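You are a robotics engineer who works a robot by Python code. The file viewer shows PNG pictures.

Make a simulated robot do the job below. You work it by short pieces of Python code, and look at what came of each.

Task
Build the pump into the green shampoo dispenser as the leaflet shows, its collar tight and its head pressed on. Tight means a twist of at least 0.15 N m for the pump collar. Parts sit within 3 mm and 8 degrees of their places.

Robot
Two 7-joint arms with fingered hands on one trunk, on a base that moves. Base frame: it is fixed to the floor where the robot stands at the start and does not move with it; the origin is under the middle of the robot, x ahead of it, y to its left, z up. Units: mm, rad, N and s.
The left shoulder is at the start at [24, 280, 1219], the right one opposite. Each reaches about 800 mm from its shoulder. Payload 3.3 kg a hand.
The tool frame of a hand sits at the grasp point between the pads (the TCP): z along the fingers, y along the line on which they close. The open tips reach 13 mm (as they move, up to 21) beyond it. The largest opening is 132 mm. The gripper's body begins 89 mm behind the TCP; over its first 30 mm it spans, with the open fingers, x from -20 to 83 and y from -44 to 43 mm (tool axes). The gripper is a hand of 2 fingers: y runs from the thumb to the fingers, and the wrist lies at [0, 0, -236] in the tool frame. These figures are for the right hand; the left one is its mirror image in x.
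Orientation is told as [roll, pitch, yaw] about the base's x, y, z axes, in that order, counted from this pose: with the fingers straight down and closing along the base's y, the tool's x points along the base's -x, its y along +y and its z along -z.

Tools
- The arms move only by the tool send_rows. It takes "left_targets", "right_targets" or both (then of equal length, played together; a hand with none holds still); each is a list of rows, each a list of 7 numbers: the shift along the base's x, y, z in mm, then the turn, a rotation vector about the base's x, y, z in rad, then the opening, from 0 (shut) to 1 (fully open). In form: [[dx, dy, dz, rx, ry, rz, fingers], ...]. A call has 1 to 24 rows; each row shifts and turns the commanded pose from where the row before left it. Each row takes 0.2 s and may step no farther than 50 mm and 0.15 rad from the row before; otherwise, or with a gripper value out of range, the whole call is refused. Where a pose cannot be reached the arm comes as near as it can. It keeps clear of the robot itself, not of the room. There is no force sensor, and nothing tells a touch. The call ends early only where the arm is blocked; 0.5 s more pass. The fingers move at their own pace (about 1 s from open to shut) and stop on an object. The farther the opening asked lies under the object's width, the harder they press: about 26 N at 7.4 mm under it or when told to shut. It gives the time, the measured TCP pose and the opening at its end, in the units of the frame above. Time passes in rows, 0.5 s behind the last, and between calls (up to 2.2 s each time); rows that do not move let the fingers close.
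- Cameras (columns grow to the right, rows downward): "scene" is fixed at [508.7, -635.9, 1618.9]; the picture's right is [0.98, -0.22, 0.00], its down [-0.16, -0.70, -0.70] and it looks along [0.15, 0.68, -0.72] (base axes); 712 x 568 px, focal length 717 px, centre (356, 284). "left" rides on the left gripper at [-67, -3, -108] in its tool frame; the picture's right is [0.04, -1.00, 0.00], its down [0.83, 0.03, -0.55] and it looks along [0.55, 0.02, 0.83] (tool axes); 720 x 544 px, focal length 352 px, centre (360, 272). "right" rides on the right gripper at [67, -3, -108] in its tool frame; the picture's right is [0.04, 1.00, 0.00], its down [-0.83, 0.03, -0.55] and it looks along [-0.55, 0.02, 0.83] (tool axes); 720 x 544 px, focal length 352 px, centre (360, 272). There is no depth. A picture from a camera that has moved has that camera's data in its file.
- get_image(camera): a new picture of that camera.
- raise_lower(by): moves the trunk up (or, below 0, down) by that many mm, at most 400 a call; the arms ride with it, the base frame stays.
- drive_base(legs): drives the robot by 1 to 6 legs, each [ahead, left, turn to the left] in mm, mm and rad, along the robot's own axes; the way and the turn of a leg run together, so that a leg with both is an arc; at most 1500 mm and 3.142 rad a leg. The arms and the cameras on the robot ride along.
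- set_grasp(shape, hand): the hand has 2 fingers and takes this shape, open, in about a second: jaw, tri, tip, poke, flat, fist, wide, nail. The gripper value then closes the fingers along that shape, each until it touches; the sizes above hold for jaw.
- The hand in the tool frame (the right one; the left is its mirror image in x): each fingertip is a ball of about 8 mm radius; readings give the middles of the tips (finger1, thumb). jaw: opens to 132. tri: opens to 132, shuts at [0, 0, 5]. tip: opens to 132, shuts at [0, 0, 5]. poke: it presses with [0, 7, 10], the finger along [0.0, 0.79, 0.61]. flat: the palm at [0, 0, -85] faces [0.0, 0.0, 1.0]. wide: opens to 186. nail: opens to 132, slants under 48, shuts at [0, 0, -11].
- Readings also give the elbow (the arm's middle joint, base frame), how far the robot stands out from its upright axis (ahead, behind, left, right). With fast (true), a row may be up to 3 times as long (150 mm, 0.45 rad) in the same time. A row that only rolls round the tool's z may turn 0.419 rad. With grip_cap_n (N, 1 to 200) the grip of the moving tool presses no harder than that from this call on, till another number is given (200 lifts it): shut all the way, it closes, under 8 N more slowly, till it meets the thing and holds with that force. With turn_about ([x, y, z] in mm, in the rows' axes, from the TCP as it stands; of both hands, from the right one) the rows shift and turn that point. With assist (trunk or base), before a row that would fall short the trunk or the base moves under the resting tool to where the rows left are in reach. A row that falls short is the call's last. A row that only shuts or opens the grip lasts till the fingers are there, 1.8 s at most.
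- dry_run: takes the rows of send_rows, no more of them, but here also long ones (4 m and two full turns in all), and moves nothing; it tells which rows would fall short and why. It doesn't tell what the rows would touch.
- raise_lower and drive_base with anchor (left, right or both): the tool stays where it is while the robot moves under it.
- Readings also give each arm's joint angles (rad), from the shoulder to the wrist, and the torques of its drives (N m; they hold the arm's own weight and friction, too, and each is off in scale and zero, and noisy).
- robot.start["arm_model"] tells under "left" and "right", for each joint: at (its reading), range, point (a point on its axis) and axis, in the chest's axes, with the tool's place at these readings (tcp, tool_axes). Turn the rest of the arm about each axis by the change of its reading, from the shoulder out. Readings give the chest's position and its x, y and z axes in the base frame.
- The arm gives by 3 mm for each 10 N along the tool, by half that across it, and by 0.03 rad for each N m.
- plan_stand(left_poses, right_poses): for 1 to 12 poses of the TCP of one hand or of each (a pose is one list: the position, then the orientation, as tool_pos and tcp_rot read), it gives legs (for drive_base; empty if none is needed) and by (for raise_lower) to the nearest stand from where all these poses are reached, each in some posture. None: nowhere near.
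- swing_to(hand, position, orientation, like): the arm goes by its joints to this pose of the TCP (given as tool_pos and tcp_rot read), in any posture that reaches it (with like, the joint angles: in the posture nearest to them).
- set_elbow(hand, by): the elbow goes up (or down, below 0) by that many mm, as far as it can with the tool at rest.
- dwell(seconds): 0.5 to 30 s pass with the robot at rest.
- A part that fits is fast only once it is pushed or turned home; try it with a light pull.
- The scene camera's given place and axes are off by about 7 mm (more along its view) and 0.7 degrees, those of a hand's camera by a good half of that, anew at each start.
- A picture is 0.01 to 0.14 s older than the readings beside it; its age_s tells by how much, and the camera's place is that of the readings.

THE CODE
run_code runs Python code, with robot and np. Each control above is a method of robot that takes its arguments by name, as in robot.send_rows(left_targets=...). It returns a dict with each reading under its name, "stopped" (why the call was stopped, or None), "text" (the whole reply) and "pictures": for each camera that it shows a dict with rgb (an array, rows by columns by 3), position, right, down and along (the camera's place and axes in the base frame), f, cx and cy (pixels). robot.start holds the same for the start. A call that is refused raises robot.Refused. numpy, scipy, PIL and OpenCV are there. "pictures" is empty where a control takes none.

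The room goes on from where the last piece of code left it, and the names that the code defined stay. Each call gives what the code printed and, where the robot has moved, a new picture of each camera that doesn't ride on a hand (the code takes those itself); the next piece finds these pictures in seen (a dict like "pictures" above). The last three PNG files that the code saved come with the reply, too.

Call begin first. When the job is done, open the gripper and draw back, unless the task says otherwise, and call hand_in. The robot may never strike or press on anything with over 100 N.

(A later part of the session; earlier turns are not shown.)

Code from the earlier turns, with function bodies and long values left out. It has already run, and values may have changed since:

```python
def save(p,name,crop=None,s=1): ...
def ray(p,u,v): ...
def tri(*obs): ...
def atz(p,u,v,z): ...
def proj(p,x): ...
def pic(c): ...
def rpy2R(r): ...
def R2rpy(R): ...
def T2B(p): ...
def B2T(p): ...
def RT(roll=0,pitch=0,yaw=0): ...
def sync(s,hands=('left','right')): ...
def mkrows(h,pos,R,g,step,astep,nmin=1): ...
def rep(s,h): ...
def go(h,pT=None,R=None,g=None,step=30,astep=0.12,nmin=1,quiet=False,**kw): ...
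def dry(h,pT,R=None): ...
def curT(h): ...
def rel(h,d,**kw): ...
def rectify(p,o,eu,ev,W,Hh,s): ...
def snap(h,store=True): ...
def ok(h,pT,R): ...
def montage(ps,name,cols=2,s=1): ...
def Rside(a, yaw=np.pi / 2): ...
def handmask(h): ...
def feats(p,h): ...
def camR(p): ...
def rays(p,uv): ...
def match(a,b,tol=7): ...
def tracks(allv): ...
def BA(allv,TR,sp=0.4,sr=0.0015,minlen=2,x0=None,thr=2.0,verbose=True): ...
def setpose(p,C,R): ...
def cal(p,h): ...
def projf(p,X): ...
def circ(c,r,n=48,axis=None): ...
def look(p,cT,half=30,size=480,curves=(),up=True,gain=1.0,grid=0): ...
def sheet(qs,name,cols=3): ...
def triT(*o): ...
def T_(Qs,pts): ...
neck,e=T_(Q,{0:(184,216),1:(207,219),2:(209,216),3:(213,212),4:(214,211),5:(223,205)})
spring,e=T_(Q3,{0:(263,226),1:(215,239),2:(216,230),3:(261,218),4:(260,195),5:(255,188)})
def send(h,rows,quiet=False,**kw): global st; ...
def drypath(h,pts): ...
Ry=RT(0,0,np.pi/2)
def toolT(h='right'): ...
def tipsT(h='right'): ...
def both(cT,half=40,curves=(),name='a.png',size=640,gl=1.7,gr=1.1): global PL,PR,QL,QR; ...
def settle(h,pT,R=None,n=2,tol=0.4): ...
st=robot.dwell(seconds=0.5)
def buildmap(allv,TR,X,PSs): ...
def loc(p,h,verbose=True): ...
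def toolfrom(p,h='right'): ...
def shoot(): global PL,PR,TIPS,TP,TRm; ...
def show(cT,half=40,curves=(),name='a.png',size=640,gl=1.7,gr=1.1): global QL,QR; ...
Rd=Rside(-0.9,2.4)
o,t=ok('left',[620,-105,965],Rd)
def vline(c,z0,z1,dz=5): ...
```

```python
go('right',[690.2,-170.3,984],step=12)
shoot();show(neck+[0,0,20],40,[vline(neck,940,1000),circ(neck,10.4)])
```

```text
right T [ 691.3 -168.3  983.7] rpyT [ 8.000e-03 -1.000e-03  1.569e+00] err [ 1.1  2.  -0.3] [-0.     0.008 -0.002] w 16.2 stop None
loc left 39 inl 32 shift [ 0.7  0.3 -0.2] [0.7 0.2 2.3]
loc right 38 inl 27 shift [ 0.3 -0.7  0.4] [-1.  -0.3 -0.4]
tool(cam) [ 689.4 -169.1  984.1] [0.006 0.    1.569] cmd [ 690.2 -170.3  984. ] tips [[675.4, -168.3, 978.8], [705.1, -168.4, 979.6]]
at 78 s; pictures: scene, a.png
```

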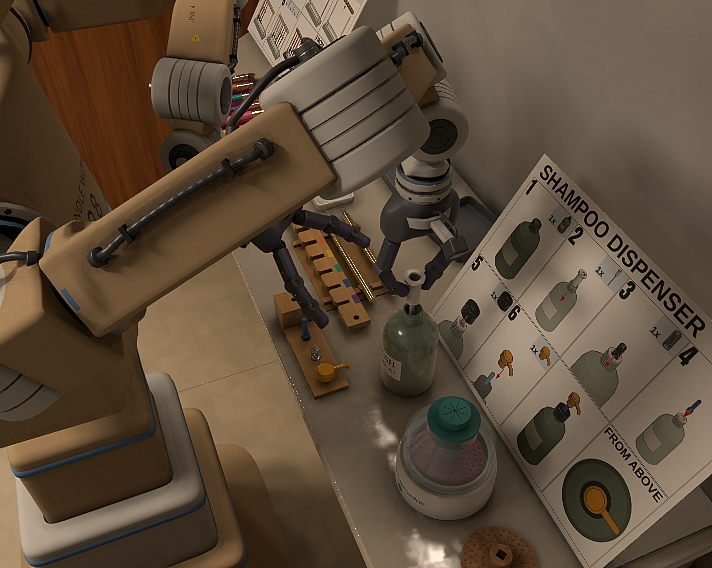

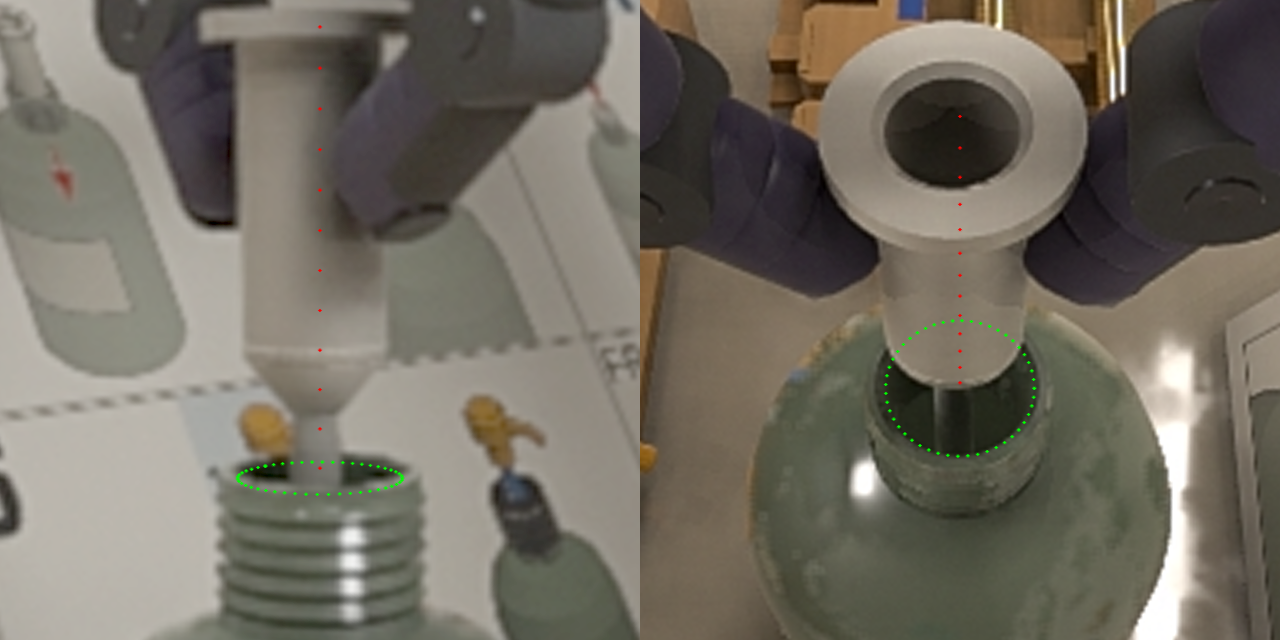

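```python
rel('right',[0.7,-1.5,-6],step=4)
go('right',[curT('right')[0],curT('right')[1],956],step=4)
shoot();show(neck+[0,0,10],40,[vline(neck,940,1000),circ(neck,10.4)])
```

```text
right T [ 691.7 -171.5  978.6] rpyT [ 8.000e-03 -1.000e-03  1.569e+00] err [0.8 0.3 0.6] [-0.     0.008 -0.002] w 16.2 stop None
right T [ 690.6 -170.7  954.8] rpyT [ 8.000e-03 -1.000e-03  1.569e+00] err [-0.3  1.1 -1.2] [-0.     0.008 -0.002] w 16.2 stop None
loc left 40 inl 31 shift [ 0.8  0.2 -0.1] [1.  0.2 2.3]
loc right 21 inl 17 shift [ 0.5 -1.3 -0.1] [-2.6 -1.3  0.5]
tool(cam) [ 691.1 -170.6  956. ] [7.000e-03 1.000e-03 1.569e+00] cmd [ 690.9 -171.8  956. ] tips [[677.1, -169.8, 950.7], [706.8, -169.9, 951.4]]
at 81 s; pictures: scene, a.png
```

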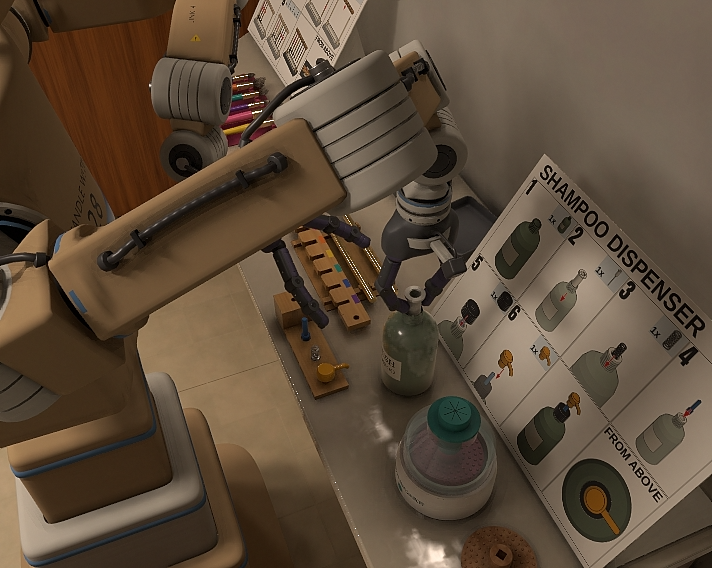

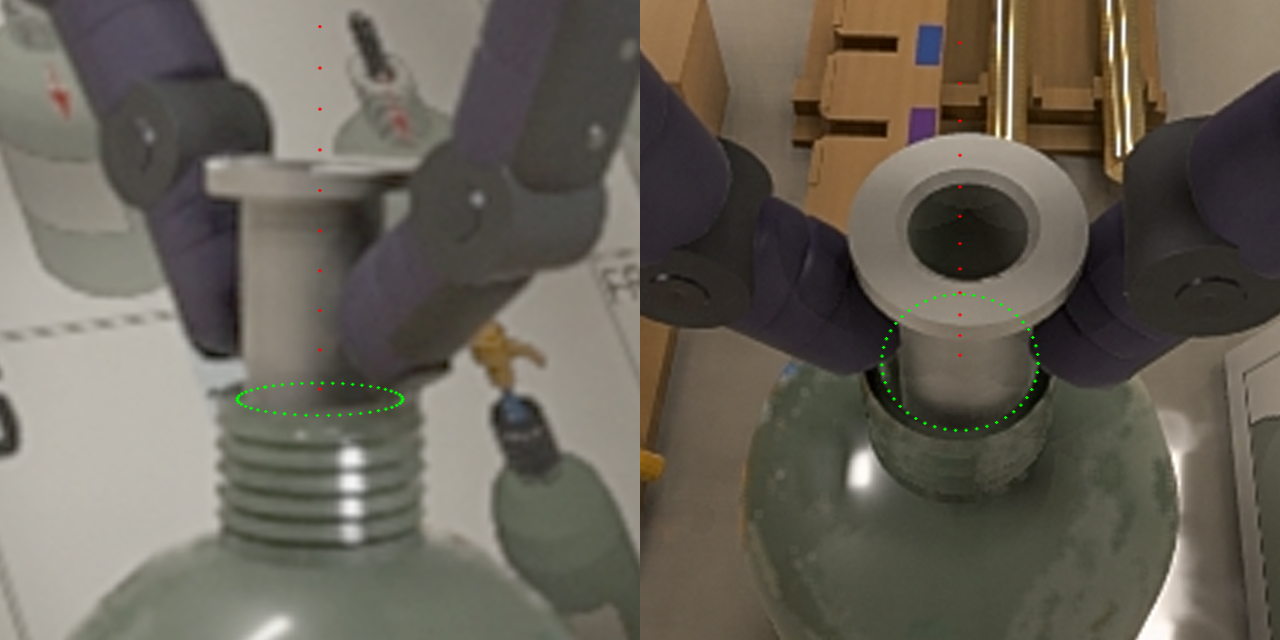

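```python
rel('right',[-0.7,0,-2],step=4)
for w in (21,25,29,33,45):
    go('right',g=w/132,quiet=True);print(st['right_gripper_width'])
rel('right',[0,0,25],step=8)
shoot();show(neck+[0,0,10],30,[circ(neck+[0,0,3.3],13.4),circ(neck+[0,0,3.3],7)])
```

```text
right T [ 691.1 -171.5  954.1] rpyT [ 8.000e-03 -1.000e-03  1.569e+00] err [0.9 0.3 0.1] [-0.     0.008 -0.002] w 16.2 stop None
20.1
26.6
28.5
32.0
43.8
right T [ 690.5 -171.9  978.7] rpyT [ 0.007 -0.002  1.57 ] err [ 0.3 -0.1 -0.3] [ 0.001  0.007 -0.001] w 44.2 stop None
loc left 46 inl 34 shift [ 0.7  0.4 -0.1] [1.1 0.2 1.9]
loc right 46 inl 26 shift [-0.  -0.7  0.8] [-1.  -0.1  1.7]
tool(cam) [ 691.  -171.4  978.9] [ 7.00e-03 -1.00e-03  1.57e+00] cmd [ 690.2 -171.8  979. ] tips [[661.6, -171.7, 974.7], [722.0, -171.2, 974.2]]
at 86 s; pictures: scene, a.png
```

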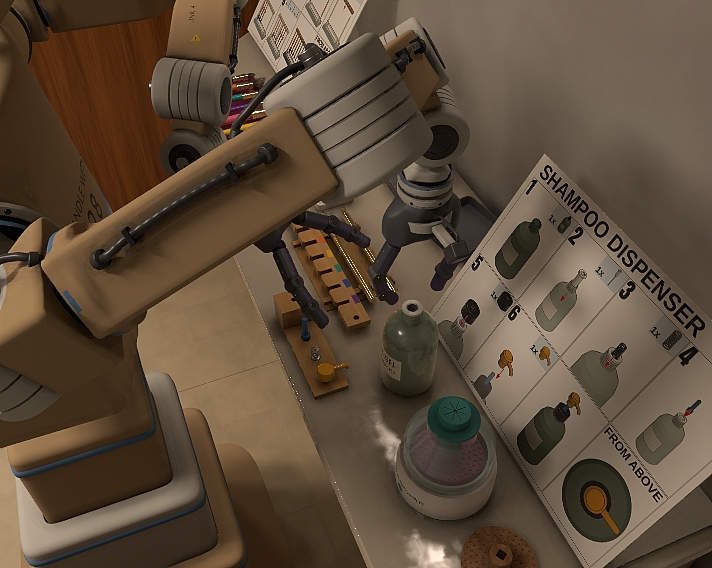

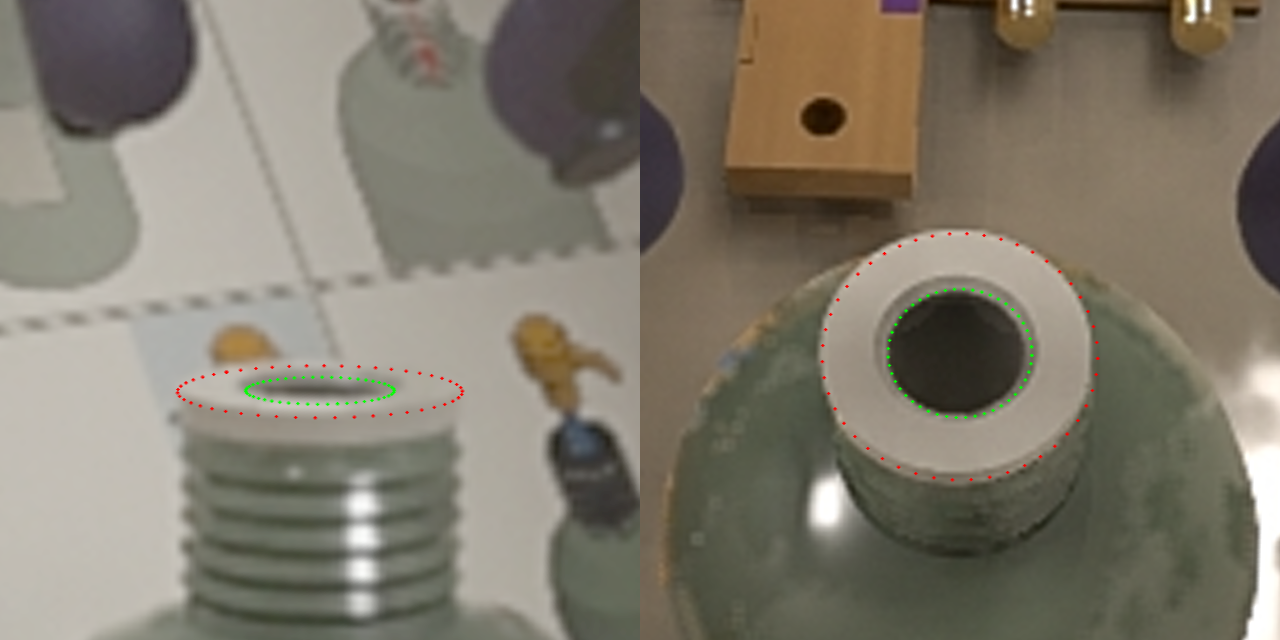

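```python
flange=np.array([690.6,-170.0,942.3])
Rb=Rside(-0.65,2.3)
for pt in ([530,-35,885],[540,-30,890],[545,-20,900]):
    o,t=ok('left',pt,Rb);print(pt,t)
    if o: break
if o:
    go('left',[560,-20,950],Rb);go('left',pt,Rb);print(st['left_joint angles'],st['left_elbow'])
    drypath('right',[([650,-150,1000],Ry),([590,-105,960],Ry),([580,-98,860],Ry),([580,-98,830],Ry)])
    shoot();show(spring,50,[circ(spring,6)])
```

```text
[530, -35, 885] every row is in reach
left fingertips at the last pose, as now bent (base frame): [[484.0, -4.0, 882.0], [576.0, 113.0, 882.0]]
left T [557.8 -21.  951.4] rpyT [-1.000e-03  6.560e-01  2.305e+00] err [-2.2 -1.   1.4] [-0.003 -0.005  0.006] w 132.1 stop None
left T [527.  -38.8 883.9] rpyT [-2.000e-03  6.550e-01  2.304e+00] err [-3.  -3.8 -1.1] [-0.002 -0.005  0.005] w 132.1 stop None
[1.616, -0.075, -1.995, 2.306, -1.154, -0.916, 1.447] [517.5, 296.6, 1214.7]
every row is in reach
right fingertips at the last pose, as now bent (base frame): [[559.0, 0.0, 824.0], [619.0, 10.0, 824.0]]
loc left 21 inl 14 shift [ 0.1 -0.2  0.1] [-0.5 -0.3  0.9]
loc right 49 inl 33 shift [ 0.  -0.7  0.9] [-1.2 -0.   1.3]
tool(cam) [ 691.  -171.6  979.1] [ 0.007 -0.     1.57 ] cmd [ 690.2 -171.8  979. ] tips [[661.7, -171.8, 974.9], [722.1, -171.3, 974.4]]
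at 88 s; pictures: scene, a.png
```

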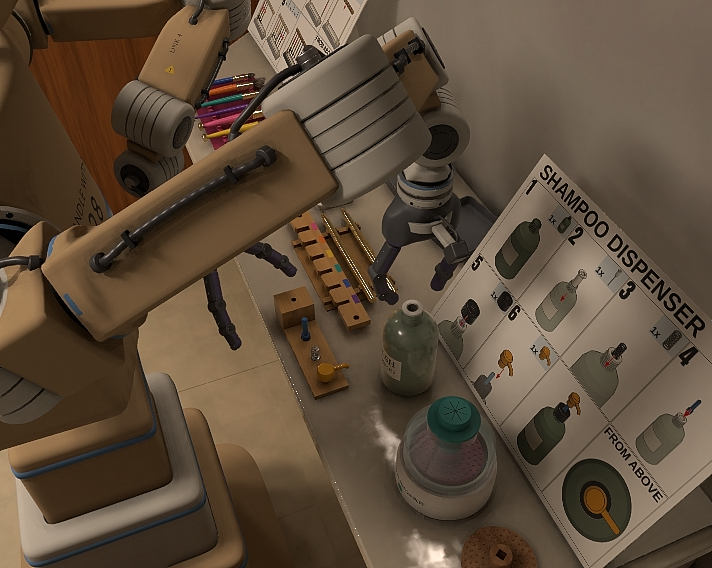

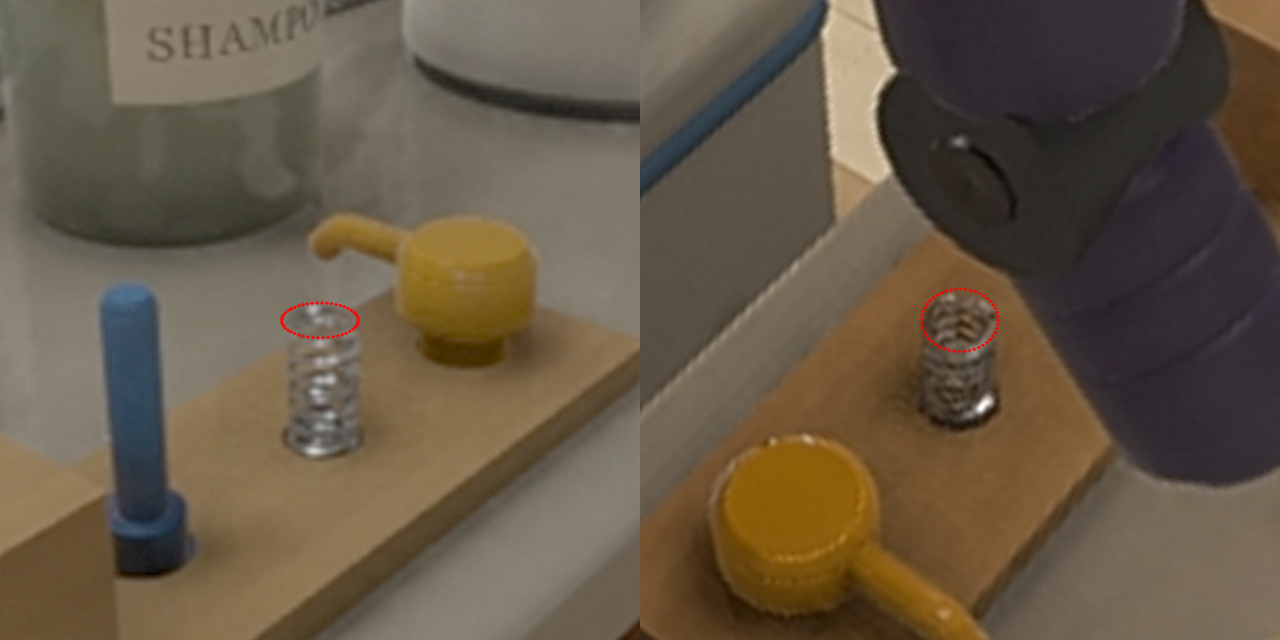

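```python
go('right',[650,-150,1000],g=28/132);go('right',[590,-105,960]);go('right',[579.5,-98.2,865],step=20)
go('right',[579.5,-98.2,845],step=8)
shoot();show(spring+[0,0,5],35,[circ(spring,6),TIPS])
```

```text
right T [ 651.7 -149.3 1001.5] rpyT [4.000e-03 1.000e-03 1.568e+00] err [1.7 0.7 1.5] [-0.002  0.004 -0.003] w 27.5 stop None
right T [ 590.7 -104.1  959.1] rpyT [5.000e-03 1.000e-03 1.569e+00] err [ 0.7  0.9 -0.9] [-0.002  0.005 -0.002] w 28.2 stop None
right T [579.8 -96.6 866. ] rpyT [7.000e-03 1.000e-03 1.569e+00] err [0.3 1.6 1. ] [-0.002  0.007 -0.002] w 28.2 stop None
right T [578.8 -97.9 845.4] rpyT [8.000e-03 1.000e-03 1.569e+00] err [-0.7  0.3  0.4] [-0.002  0.008 -0.002] w 28.2 stop None
loc left 22 inl 15 shift [0.2 0.2 0.1] [-0.4 -0.5  0.8]
loc right 6 inl 4 shift [-0.4 -0.  -0.3] [-0.7  0.4  1.7]
tool(cam) [578.7 -96.3 844.6] [1.00e-02 1.00e-03 1.57e+00] cmd [579.5 -98.2 845. ] tips [[555.9, -96.1, 839.4], [601.1, -96.7, 839.1]]
at 92 s; pictures: scene, a.png
```

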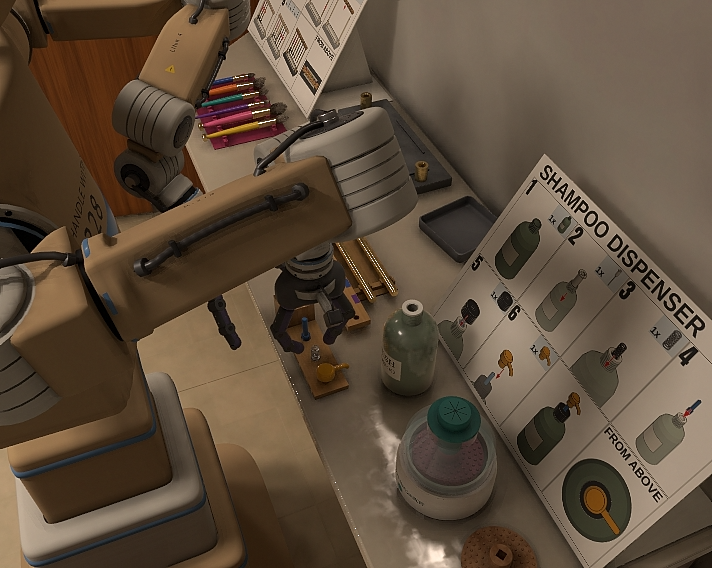

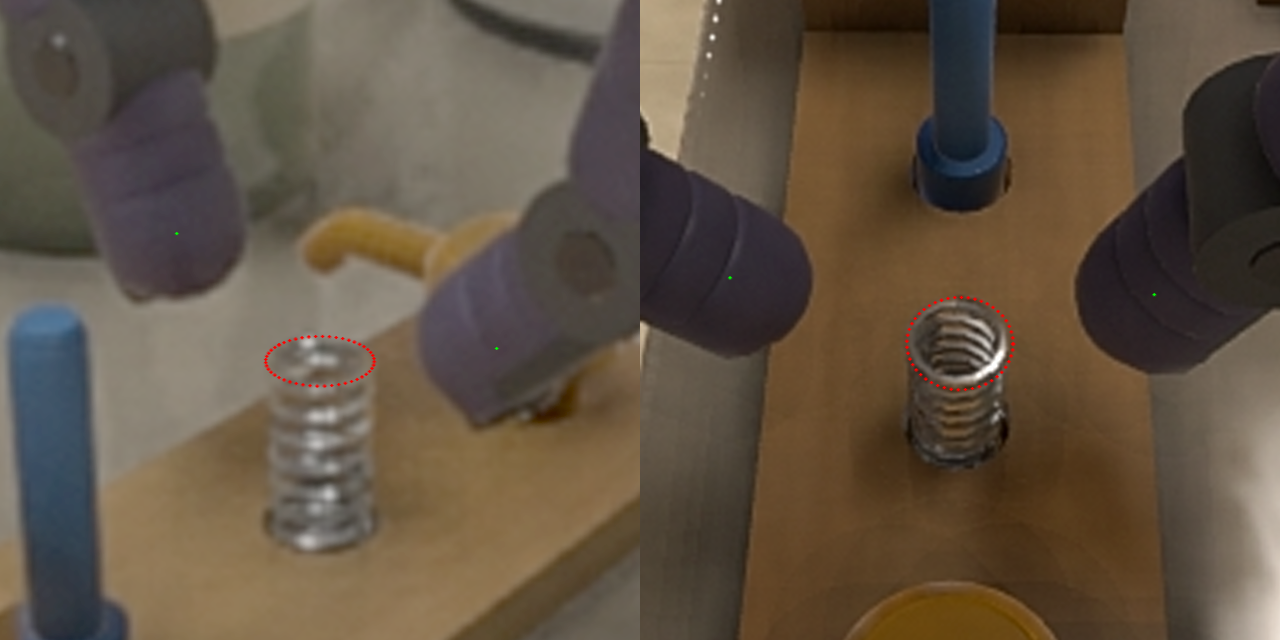

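```python
go('right',[580.0,-99.3,830],step=5)
go('right',g=19/132)
shoot();show(spring+[0,0,-4],25,[circ(spring,6),TIPS])
```

```text
right T [581.6 -99.  829.6] rpyT [0.007 0.    1.568] err [ 1.6  0.3 -0.4] [-0.001  0.007 -0.003] w 28.2 stop None
right T [581.2 -97.  829.9] rpyT [8.00e-03 1.00e-03 1.57e+00] err [ 1.2  2.3 -0.1] [-0.002  0.008 -0.001] w 17.8 stop None
loc left 17 inl 10 shift [0.2 0.2 0.2] [-0.  -0.8  0.5]
loc right few 2
tool(cam) [580.5 -97.2 832. ] [0.009 0.    1.569] cmd [580.  -99.3 830. ] tips [[564.5, -96.7, 827.0], [597.3, -97.1, 828.1]]
at 94 s; pictures: scene, a.png
```

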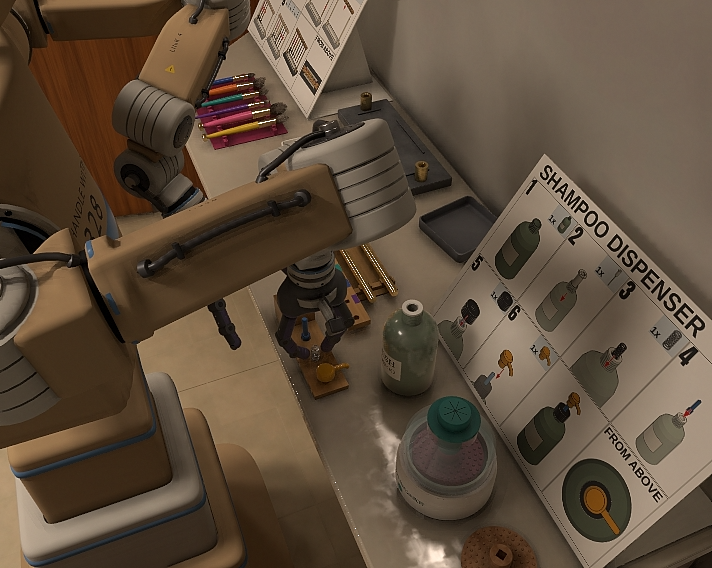

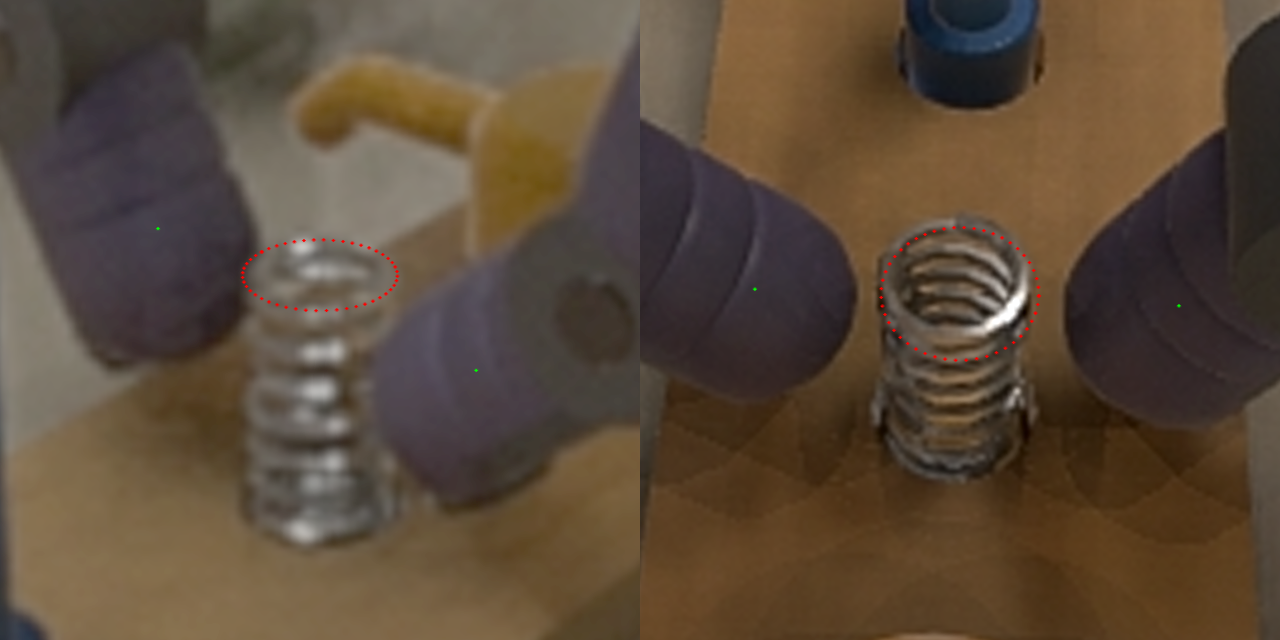

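```python
rel('right',[-0.3,-0.5,0])
go('right',g=0,grip_cap_n=5)
shoot();show(spring+[0,0,-4],25,[circ(spring,6),TIPS],name='b.png')
print(st['right_gripper_width'])
if st['right_gripper_width']>8:
    rel('right',[0,0,20],step=5)
    shoot();show(spring+[0,0,4],30,[vline(spring,800,850),TIPS])
```

```text
right T [580.9 -97.3 829.6] rpyT [8.00e-03 1.00e-03 1.57e+00] err [ 1.2  2.5 -0.4] [-0.002  0.008 -0.001] w 17.8 stop None
right T [580.6 -98.  829. ] rpyT [0.006 0.    1.569] err [ 0.9  1.8 -1. ] [-0.001  0.006 -0.002] w 9.2 stop None
loc left 17 inl 12 shift [0.1 0.2 0. ] [ 0.1 -0.4  0.7]
loc right few 1
tool(cam) [580.3 -97.7 831.1] [7.000e-03 1.000e-03 1.569e+00] cmd [579.7 -99.8 830. ] tips [[568.4, -97.6, 826.0], [592.2, -97.2, 827.0]]
9.2
right T [580.2 -98.8 849. ] rpyT [ 0.006 -0.002  1.569] err [ 0.5  1.  -1. ] [ 0.001  0.006 -0.002] w 8.8 stop None
loc left 26 inl 18 shift [0.2 0.2 0.2] [-0.  -0.7  0.7]
loc right few 3
tool(cam) [578.7 -98.9 849.6] [0.008 0.    1.569] cmd [579.7 -99.8 850. ] tips [[566.9, -98.8, 844.5], [590.3, -98.8, 844.7]]
at 97 s; pictures: scene, b.png, a.png
```

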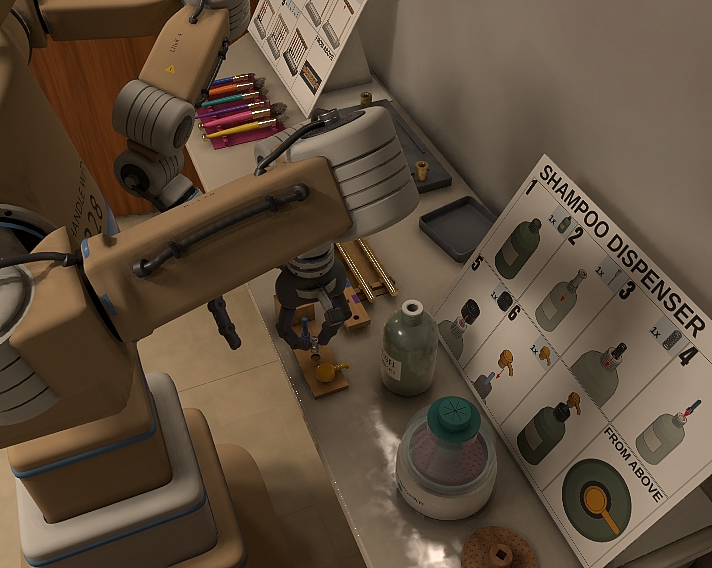

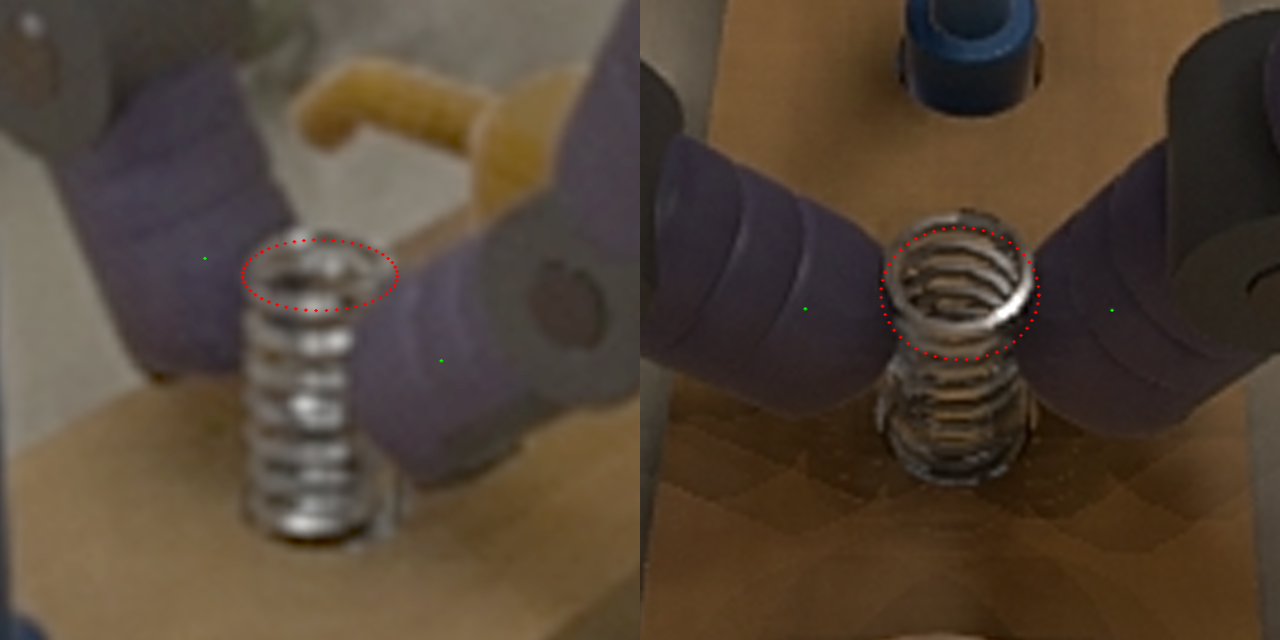

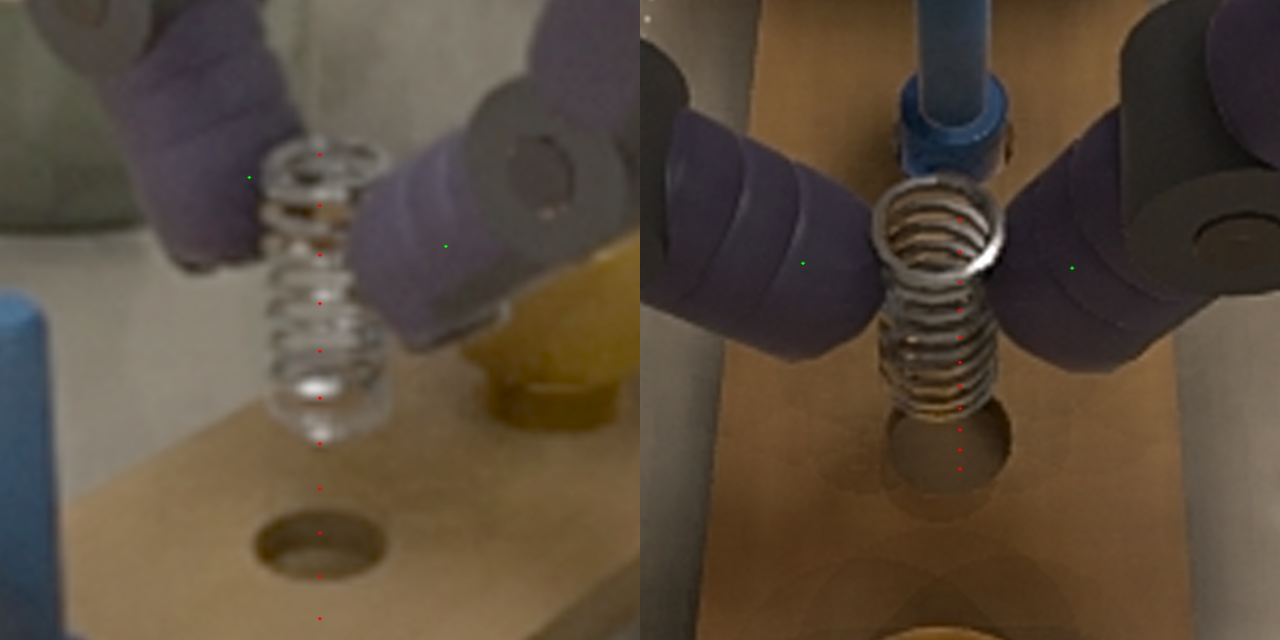

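```python
go('right',[585,-102,900],step=15);go('right',[600,-115,995],step=20);go('right',[690.3,-171.5,995],step=20)
go('left',[560,-30,950],Rd);go('left',[622,-105,950],Rd)
go('right',[690.3,-171.5,974],step=7)
shoot();show(flange+[0,0,12],25,[vline(flange,940,980),circ(flange,6.7)])
```

```text
right T [ 585.4 -100.   899.7] rpyT [ 0.005 -0.003  1.569] err [ 0.4  2.  -0.3] [ 0.002  0.005 -0.002] w 8.8 stop None
right T [ 600.6 -113.6  993.9] rpyT [0.006 0.    1.568] err [ 0.6  1.4 -1.1] [-0.001  0.006 -0.003] w 8.8 stop None
right T [ 691.6 -169.5  994. ] rpyT [0.008 0.    1.568] err [ 1.3  2.  -1. ] [-0.001  0.008 -0.003] w 5.7 stop None
STOPPED/SHORT 22.944307983671138 0.08266626523961783 clock: 103.1
left_tool_pos: [545.6, 62.3, 930.6]
left_tcp_rot: [-0.003, 0.825, 2.537]
left_gripper_width: 132.1
left_shape: jaw
left_fingertips: [[0.2, 74.8, 4.7], [0.2, -75.6, 4.3]]
left_joint angles: [1.799, -0.204, -2.077, 2.423, -1.285, -1.059, 1.888]
left_joint torques: [9.17, 0.45, 2.21, 0.08, -0.34, -0.34, 0.01]
left_elbow: [515.1, 261.2, 1261.5]
left hand out of reach, approached as far as the arm can: row 3 (row 3: the arm would meet the robot's body; short by 23.0 mm and 0.087 rad)
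right_tool_pos: [710.3, -47.2, 994.1]
right_tcp_rot: [0.006, 0.0, 1.742]
right_gripper_width: 5.7
right_shape: jaw
right_fingertips: [[-0.1, 13.0, 6.4], [-0.8, -11.5, 5.1]]
right_joint angles: [2.107, 0.099, -2.149, 1.433, -1.122, 0.579, -0.253]
right_joint torques: [13.0, 0.46, 3.71, -2.22, -0.16, -0.18, 0.09]
right_elbow: [584.1, -217.9, 1348.0]
left joints allow a turn about the tool's z of: [0.0, -1.222]
trunk travel left (down, up): [-500.0, 261.0]
robot x, y, heading: [255.8, 13.8, 0.177]
stands out: [496.0, 310.0, 341.0, 355.0]
chest position: [262.1, 14.6, 1218.2]
chest axes: [[0.9846, 0.1735, -0.0236], [-0.1735, 0.9848, 0.0004], [0.0233, 0.0037, 0.9997]]
Traceback (most recent call last):
  File "code35", line 2, in <module>
    go('left',[560,-30,950],Rd);go('left',[622,-105,950],Rd)
    ~~^^^^^^^^^^^^^^^^^^^^^^^^^
  File "code6", line 33, in go
    return send(h,mkrows(h,None if pT is None else T2B(pT),R,g,step,astep,nmin),quiet,**kw)
  File "code18", line 14, in send
    print('STOPPED/SHORT',e,ea,st['text']);sync(st,(h,));raise RuntimeError('stopped')
                                                         ^^^^^^^^^^^^^^^^^^^^^^^^^^^^^
RuntimeError: stopped
at 103 s; pictures: scene
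```

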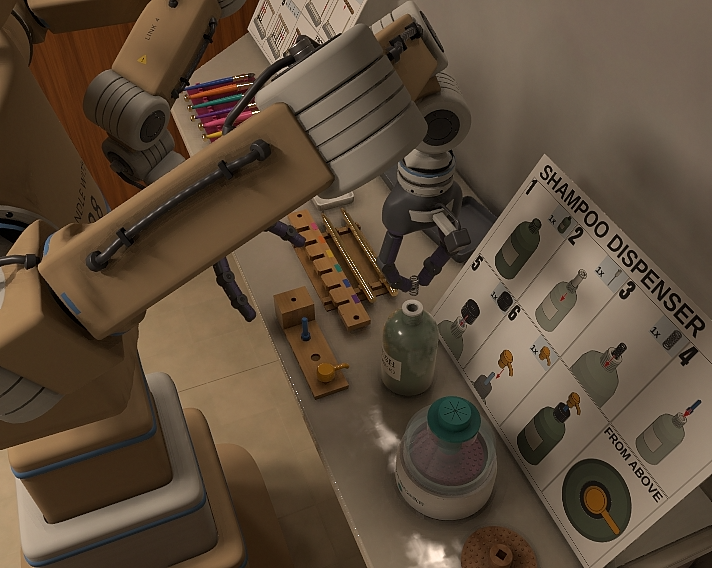

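```python
shoot();show(flange+[0,0,35],30,[vline(flange,940,1000),circ(flange,6.7)])
```

```text
loc left 37 inl 25 shift [ 0.2 -0.2  0.5] [-0.5 -0.9 -0.2]
loc right 41 inl 34 shift [ 0.4 -0.8  0.2] [-1.7 -1.   0.4]
tool(cam) [ 691.  -170.2  994.9] [8.000e-03 1.000e-03 1.569e+00] cmd [ 690.3 -171.5  995. ] tips [[678.0, -170.1, 988.6], [702.5, -169.4, 989.7]]
at 103 s; pictures: a.png
```

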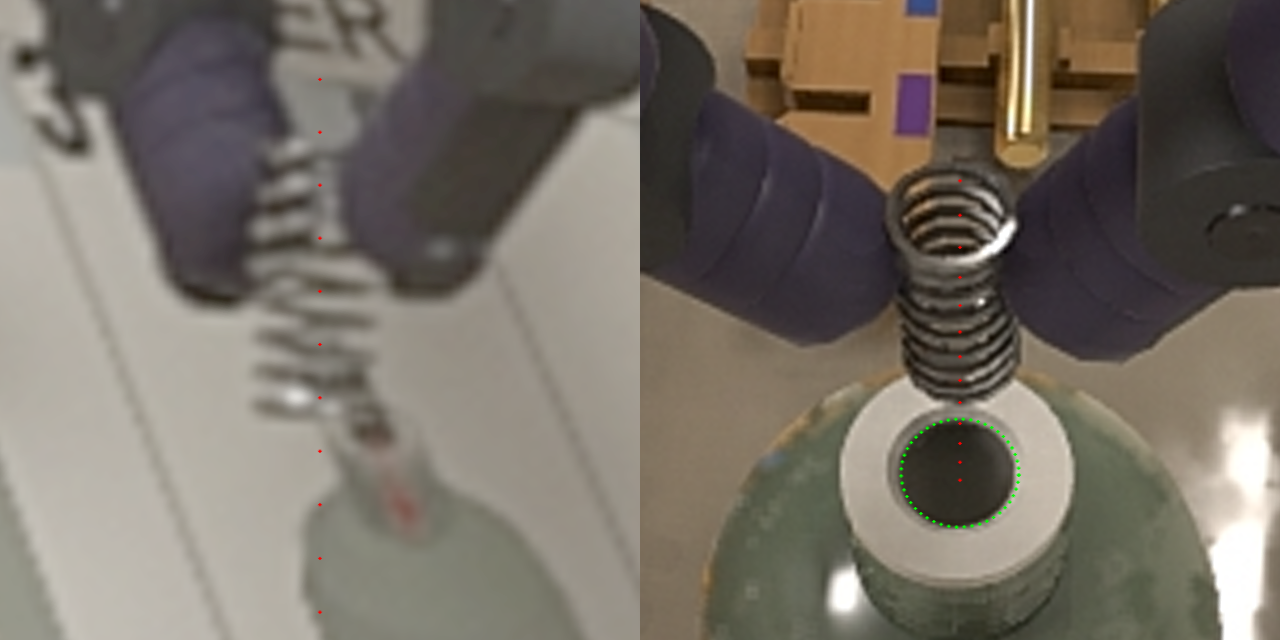

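```python
Rd=Rside(-0.85,2.35)
o,t=ok('left',[625,-100,950],Rd);print(t)
if o: go('left',[625,-100,950],Rd)
go('right',[690.3,-171.5,973],step=7)
shoot();show(flange+[0,0,12],25,[vline(flange,940,980),circ(flange,6.7)])
```

```text
every row is in reach
left fingertips at the last pose, as now bent (base frame): [[596.0, -53.0, 946.0], [681.0, 69.0, 946.0]]
left T [ 626.2 -101.2  949.3] rpyT [0.004 0.844 2.361] err [ 1.2 -1.2 -0.7] [0.001 0.006 0.008] w 132.1 stop None
right T [ 692.2 -170.9  971.3] rpyT [ 0.007 -0.002  1.568] err [ 1.9  0.6 -1.7] [ 0.001  0.007 -0.003] w 6.3 stop None
loc left 28 inl 20 shift [0.8 0.4 0.3] [ 0.9 -1.   1.6]
loc right 40 inl 29 shift [ 0.3 -1.   0.2] [-1.6 -0.4  0.4]
tool(cam) [ 691.  -170.   972.9] [5.000e-03 1.000e-03 1.569e+00] cmd [ 690.3 -171.5  973. ] tips [[679.0, -169.8, 966.9], [702.4, -169.2, 967.8]]
at 106 s; pictures: scene, a.png
```

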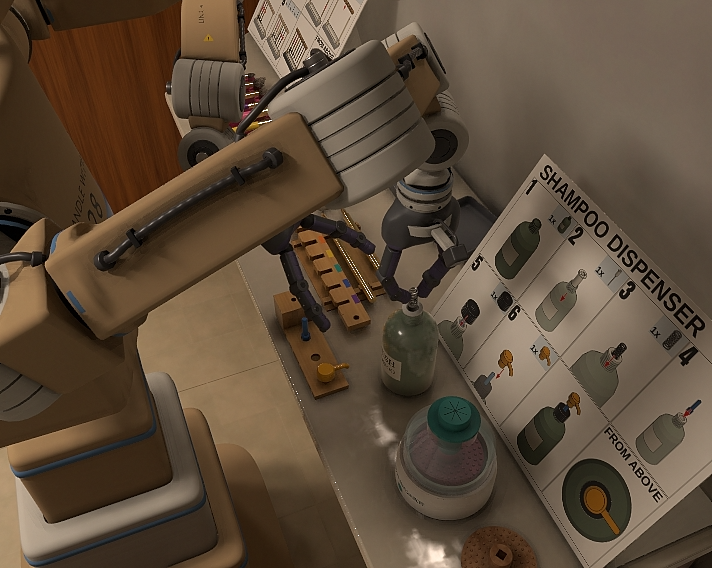

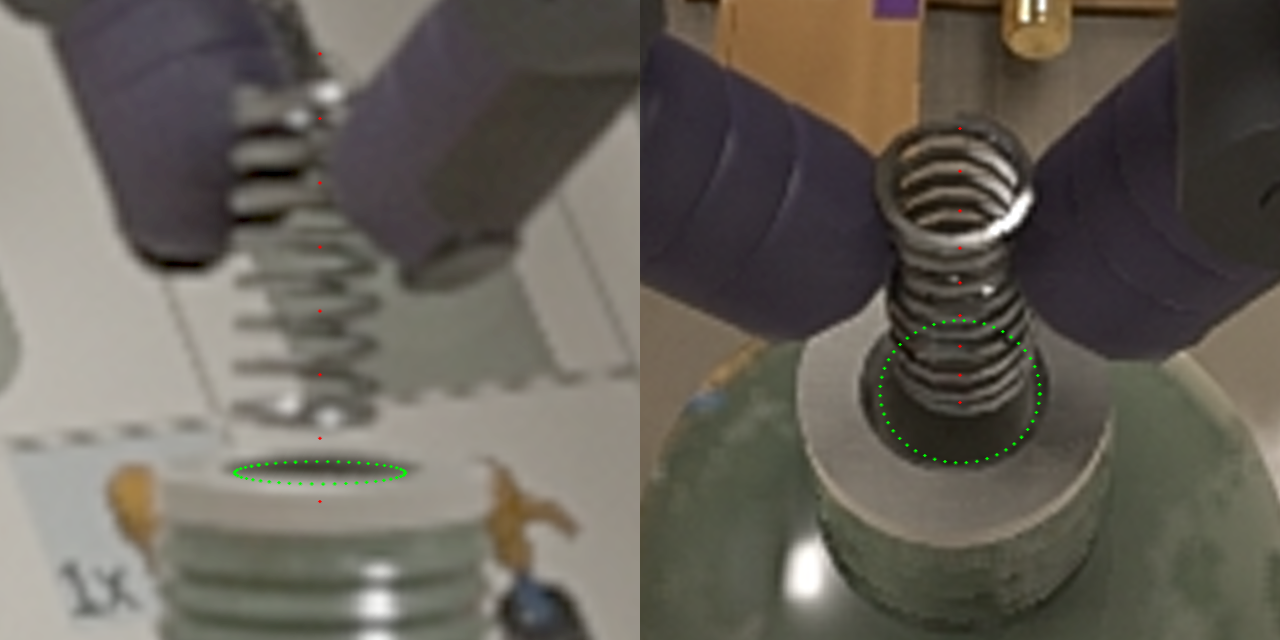

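```python
rel('right',[-0.5,-1.35,-2.5])
shoot();show(flange+[0,0,10],25,[vline(flange,940,980),circ(flange,6.7)])
```

```text
right T [ 691.  -171.1  969.4] rpyT [ 9.00e-03 -1.00e-03  1.57e+00] err [ 1.2  1.7 -1.1] [-0.001  0.009 -0.001] w 6.3 stop None
loc left 31 inl 22 shift [0.5 0.6 0.3] [ 0.3 -1.1  2.3]
loc right 35 inl 27 shift [-0.2 -0.4  0. ] [-1.7  0.2  1. ]
tool(cam) [ 690.9 -171.8  970.5] [0.007 0.    1.571] cmd [ 689.8 -172.9  970.5] tips [[678.9, -171.6, 964.4], [702.3, -171.0, 965.3]]
at 107 s; pictures: scene, a.png
```

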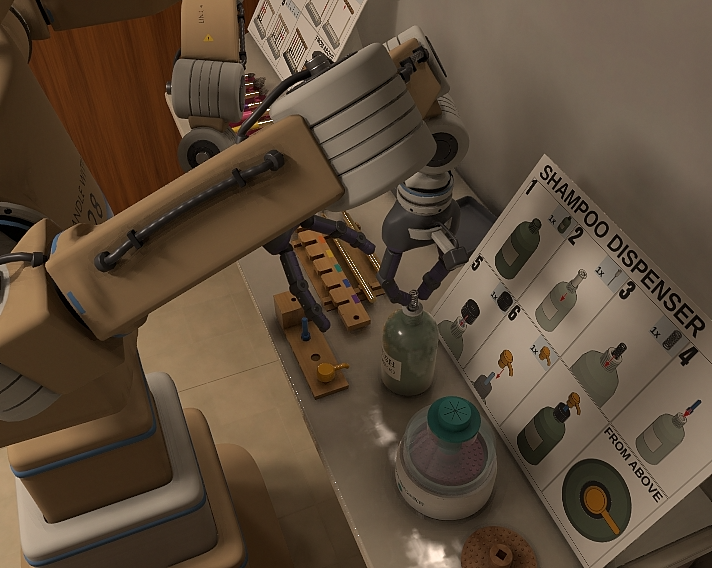

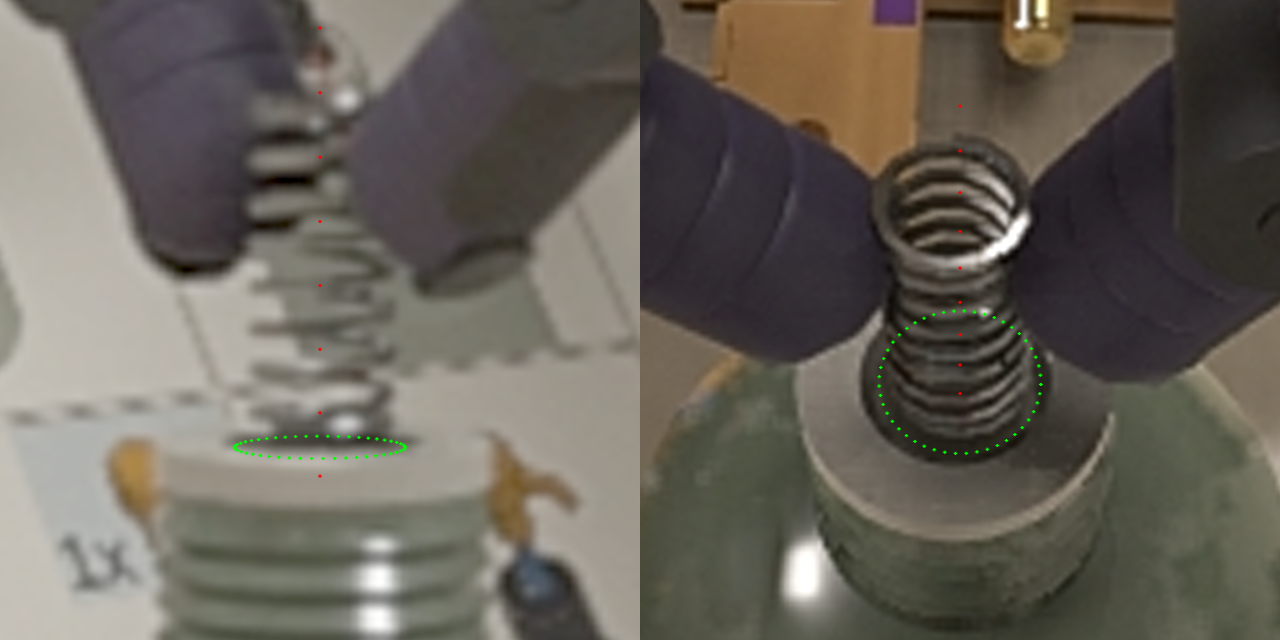

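```python
rel('right',[0,0,-10.5],step=2.5)
shoot();show(flange+[0,0,6],25,[vline(flange,940,980),circ(flange,6.7)])
```

```text
right T [ 691.4 -172.4  959.8] rpyT [ 9.00e-03 -1.00e-03  1.57e+00] err [ 1.6  0.5 -0.2] [-0.001  0.009 -0.001] w 6.3 stop None
loc left 27 inl 19 shift [0.6 0.6 0.3] [ 0.9 -0.8  1.4]
loc right 34 inl 20 shift [ 0.5 -0.6  0.6] [-0.4 -0.8  0.1]
tool(cam) [ 690.6 -172.1  960.4] [ 0.007 -0.     1.569] cmd [ 689.8 -172.9  960. ] tips [[678.6, -171.8, 954.3], [702.0, -171.3, 955.2]]
at 108 s; pictures: scene, a.png
```

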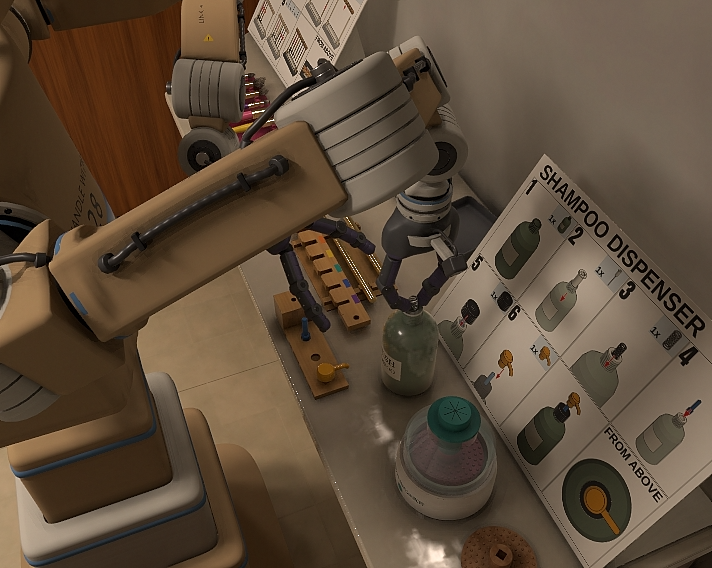

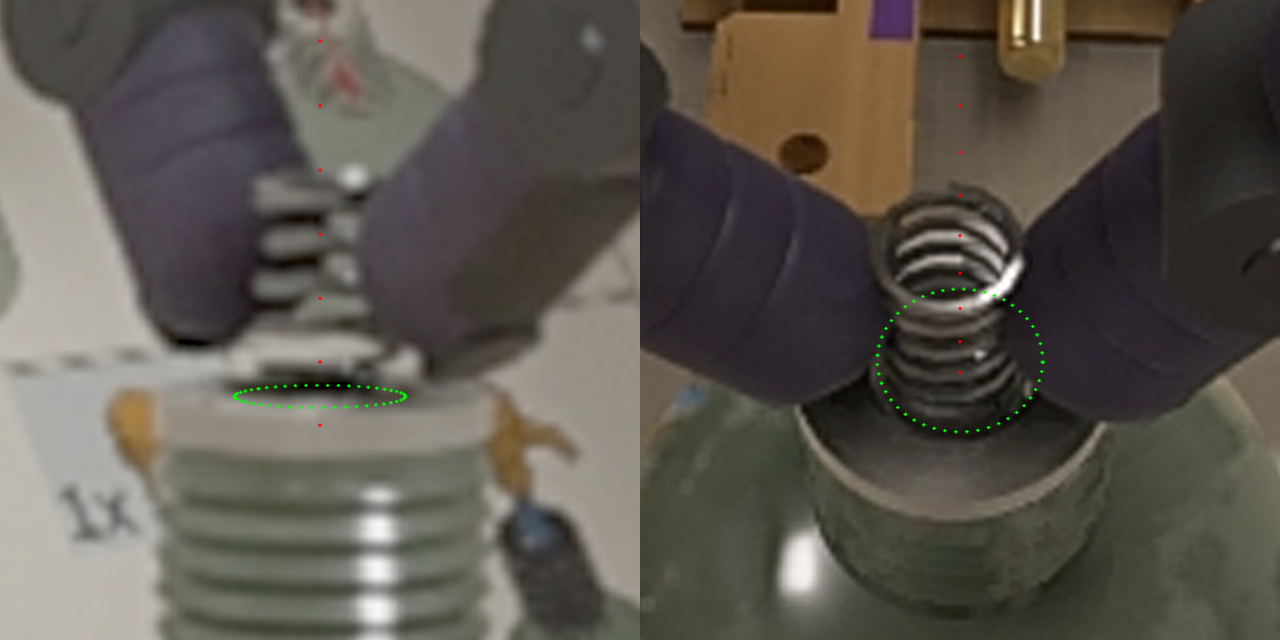

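```python
go('right',g=16/132);go('right',g=28/132)
rel('right',[0,0,20],step=7)
shoot();show(flange+[0,0,0],25,[circ(flange,6.7)],name='b.png',gr=1.6)
go('right',[690,-110,990],step=20)
PR=loc(cal(snap('right',False),'right'),'right');q=look(PR,flange,20,640,[circ(flange,6.7)],gain=1.8);sheet([q],'a.png',1)
```

```text
right T [ 691.3 -172.4  959.9] rpyT [ 9.00e-03 -1.00e-03  1.57e+00] err [ 1.5  0.5 -0.1] [-0.001  0.009 -0.001] w 16.2 stop None
right T [ 691.3 -172.4  959.9] rpyT [ 9.00e-03 -1.00e-03  1.57e+00] err [ 1.5  0.5 -0.1] [-0.001  0.009 -0.001] w 29.6 stop None
right T [ 690.  -172.3  980.1] rpyT [ 0.003 -0.002  1.568] err [0.2 0.6 0.1] [ 0.001  0.003 -0.003] w 29.7 stop None
loc left 30 inl 22 shift [0.6 0.5 0.3] [ 0.7 -1.   1.9]
loc right 45 inl 32 shift [ 0.7 -0.4 -0.6] [-1.3 -1.4 -0.1]
tool(cam) [ 689.8 -171.4  981.3] [ 0.006 -0.     1.569] cmd [ 689.8 -172.9  980. ] tips [[668.0, -171.4, 976.3], [713.5, -171.6, 977.4]]
right T [ 690.6 -108.   990.4] rpyT [0.008 0.    1.569] err [0.6 2.  0.4] [-0.001  0.008 -0.002] w 29.7 stop None
loc right 35 inl 23 shift [ 0.6 -1.2  0.6] [-1.6 -1.  -0.8]
at 112 s; pictures: scene, b.png, a.png
```

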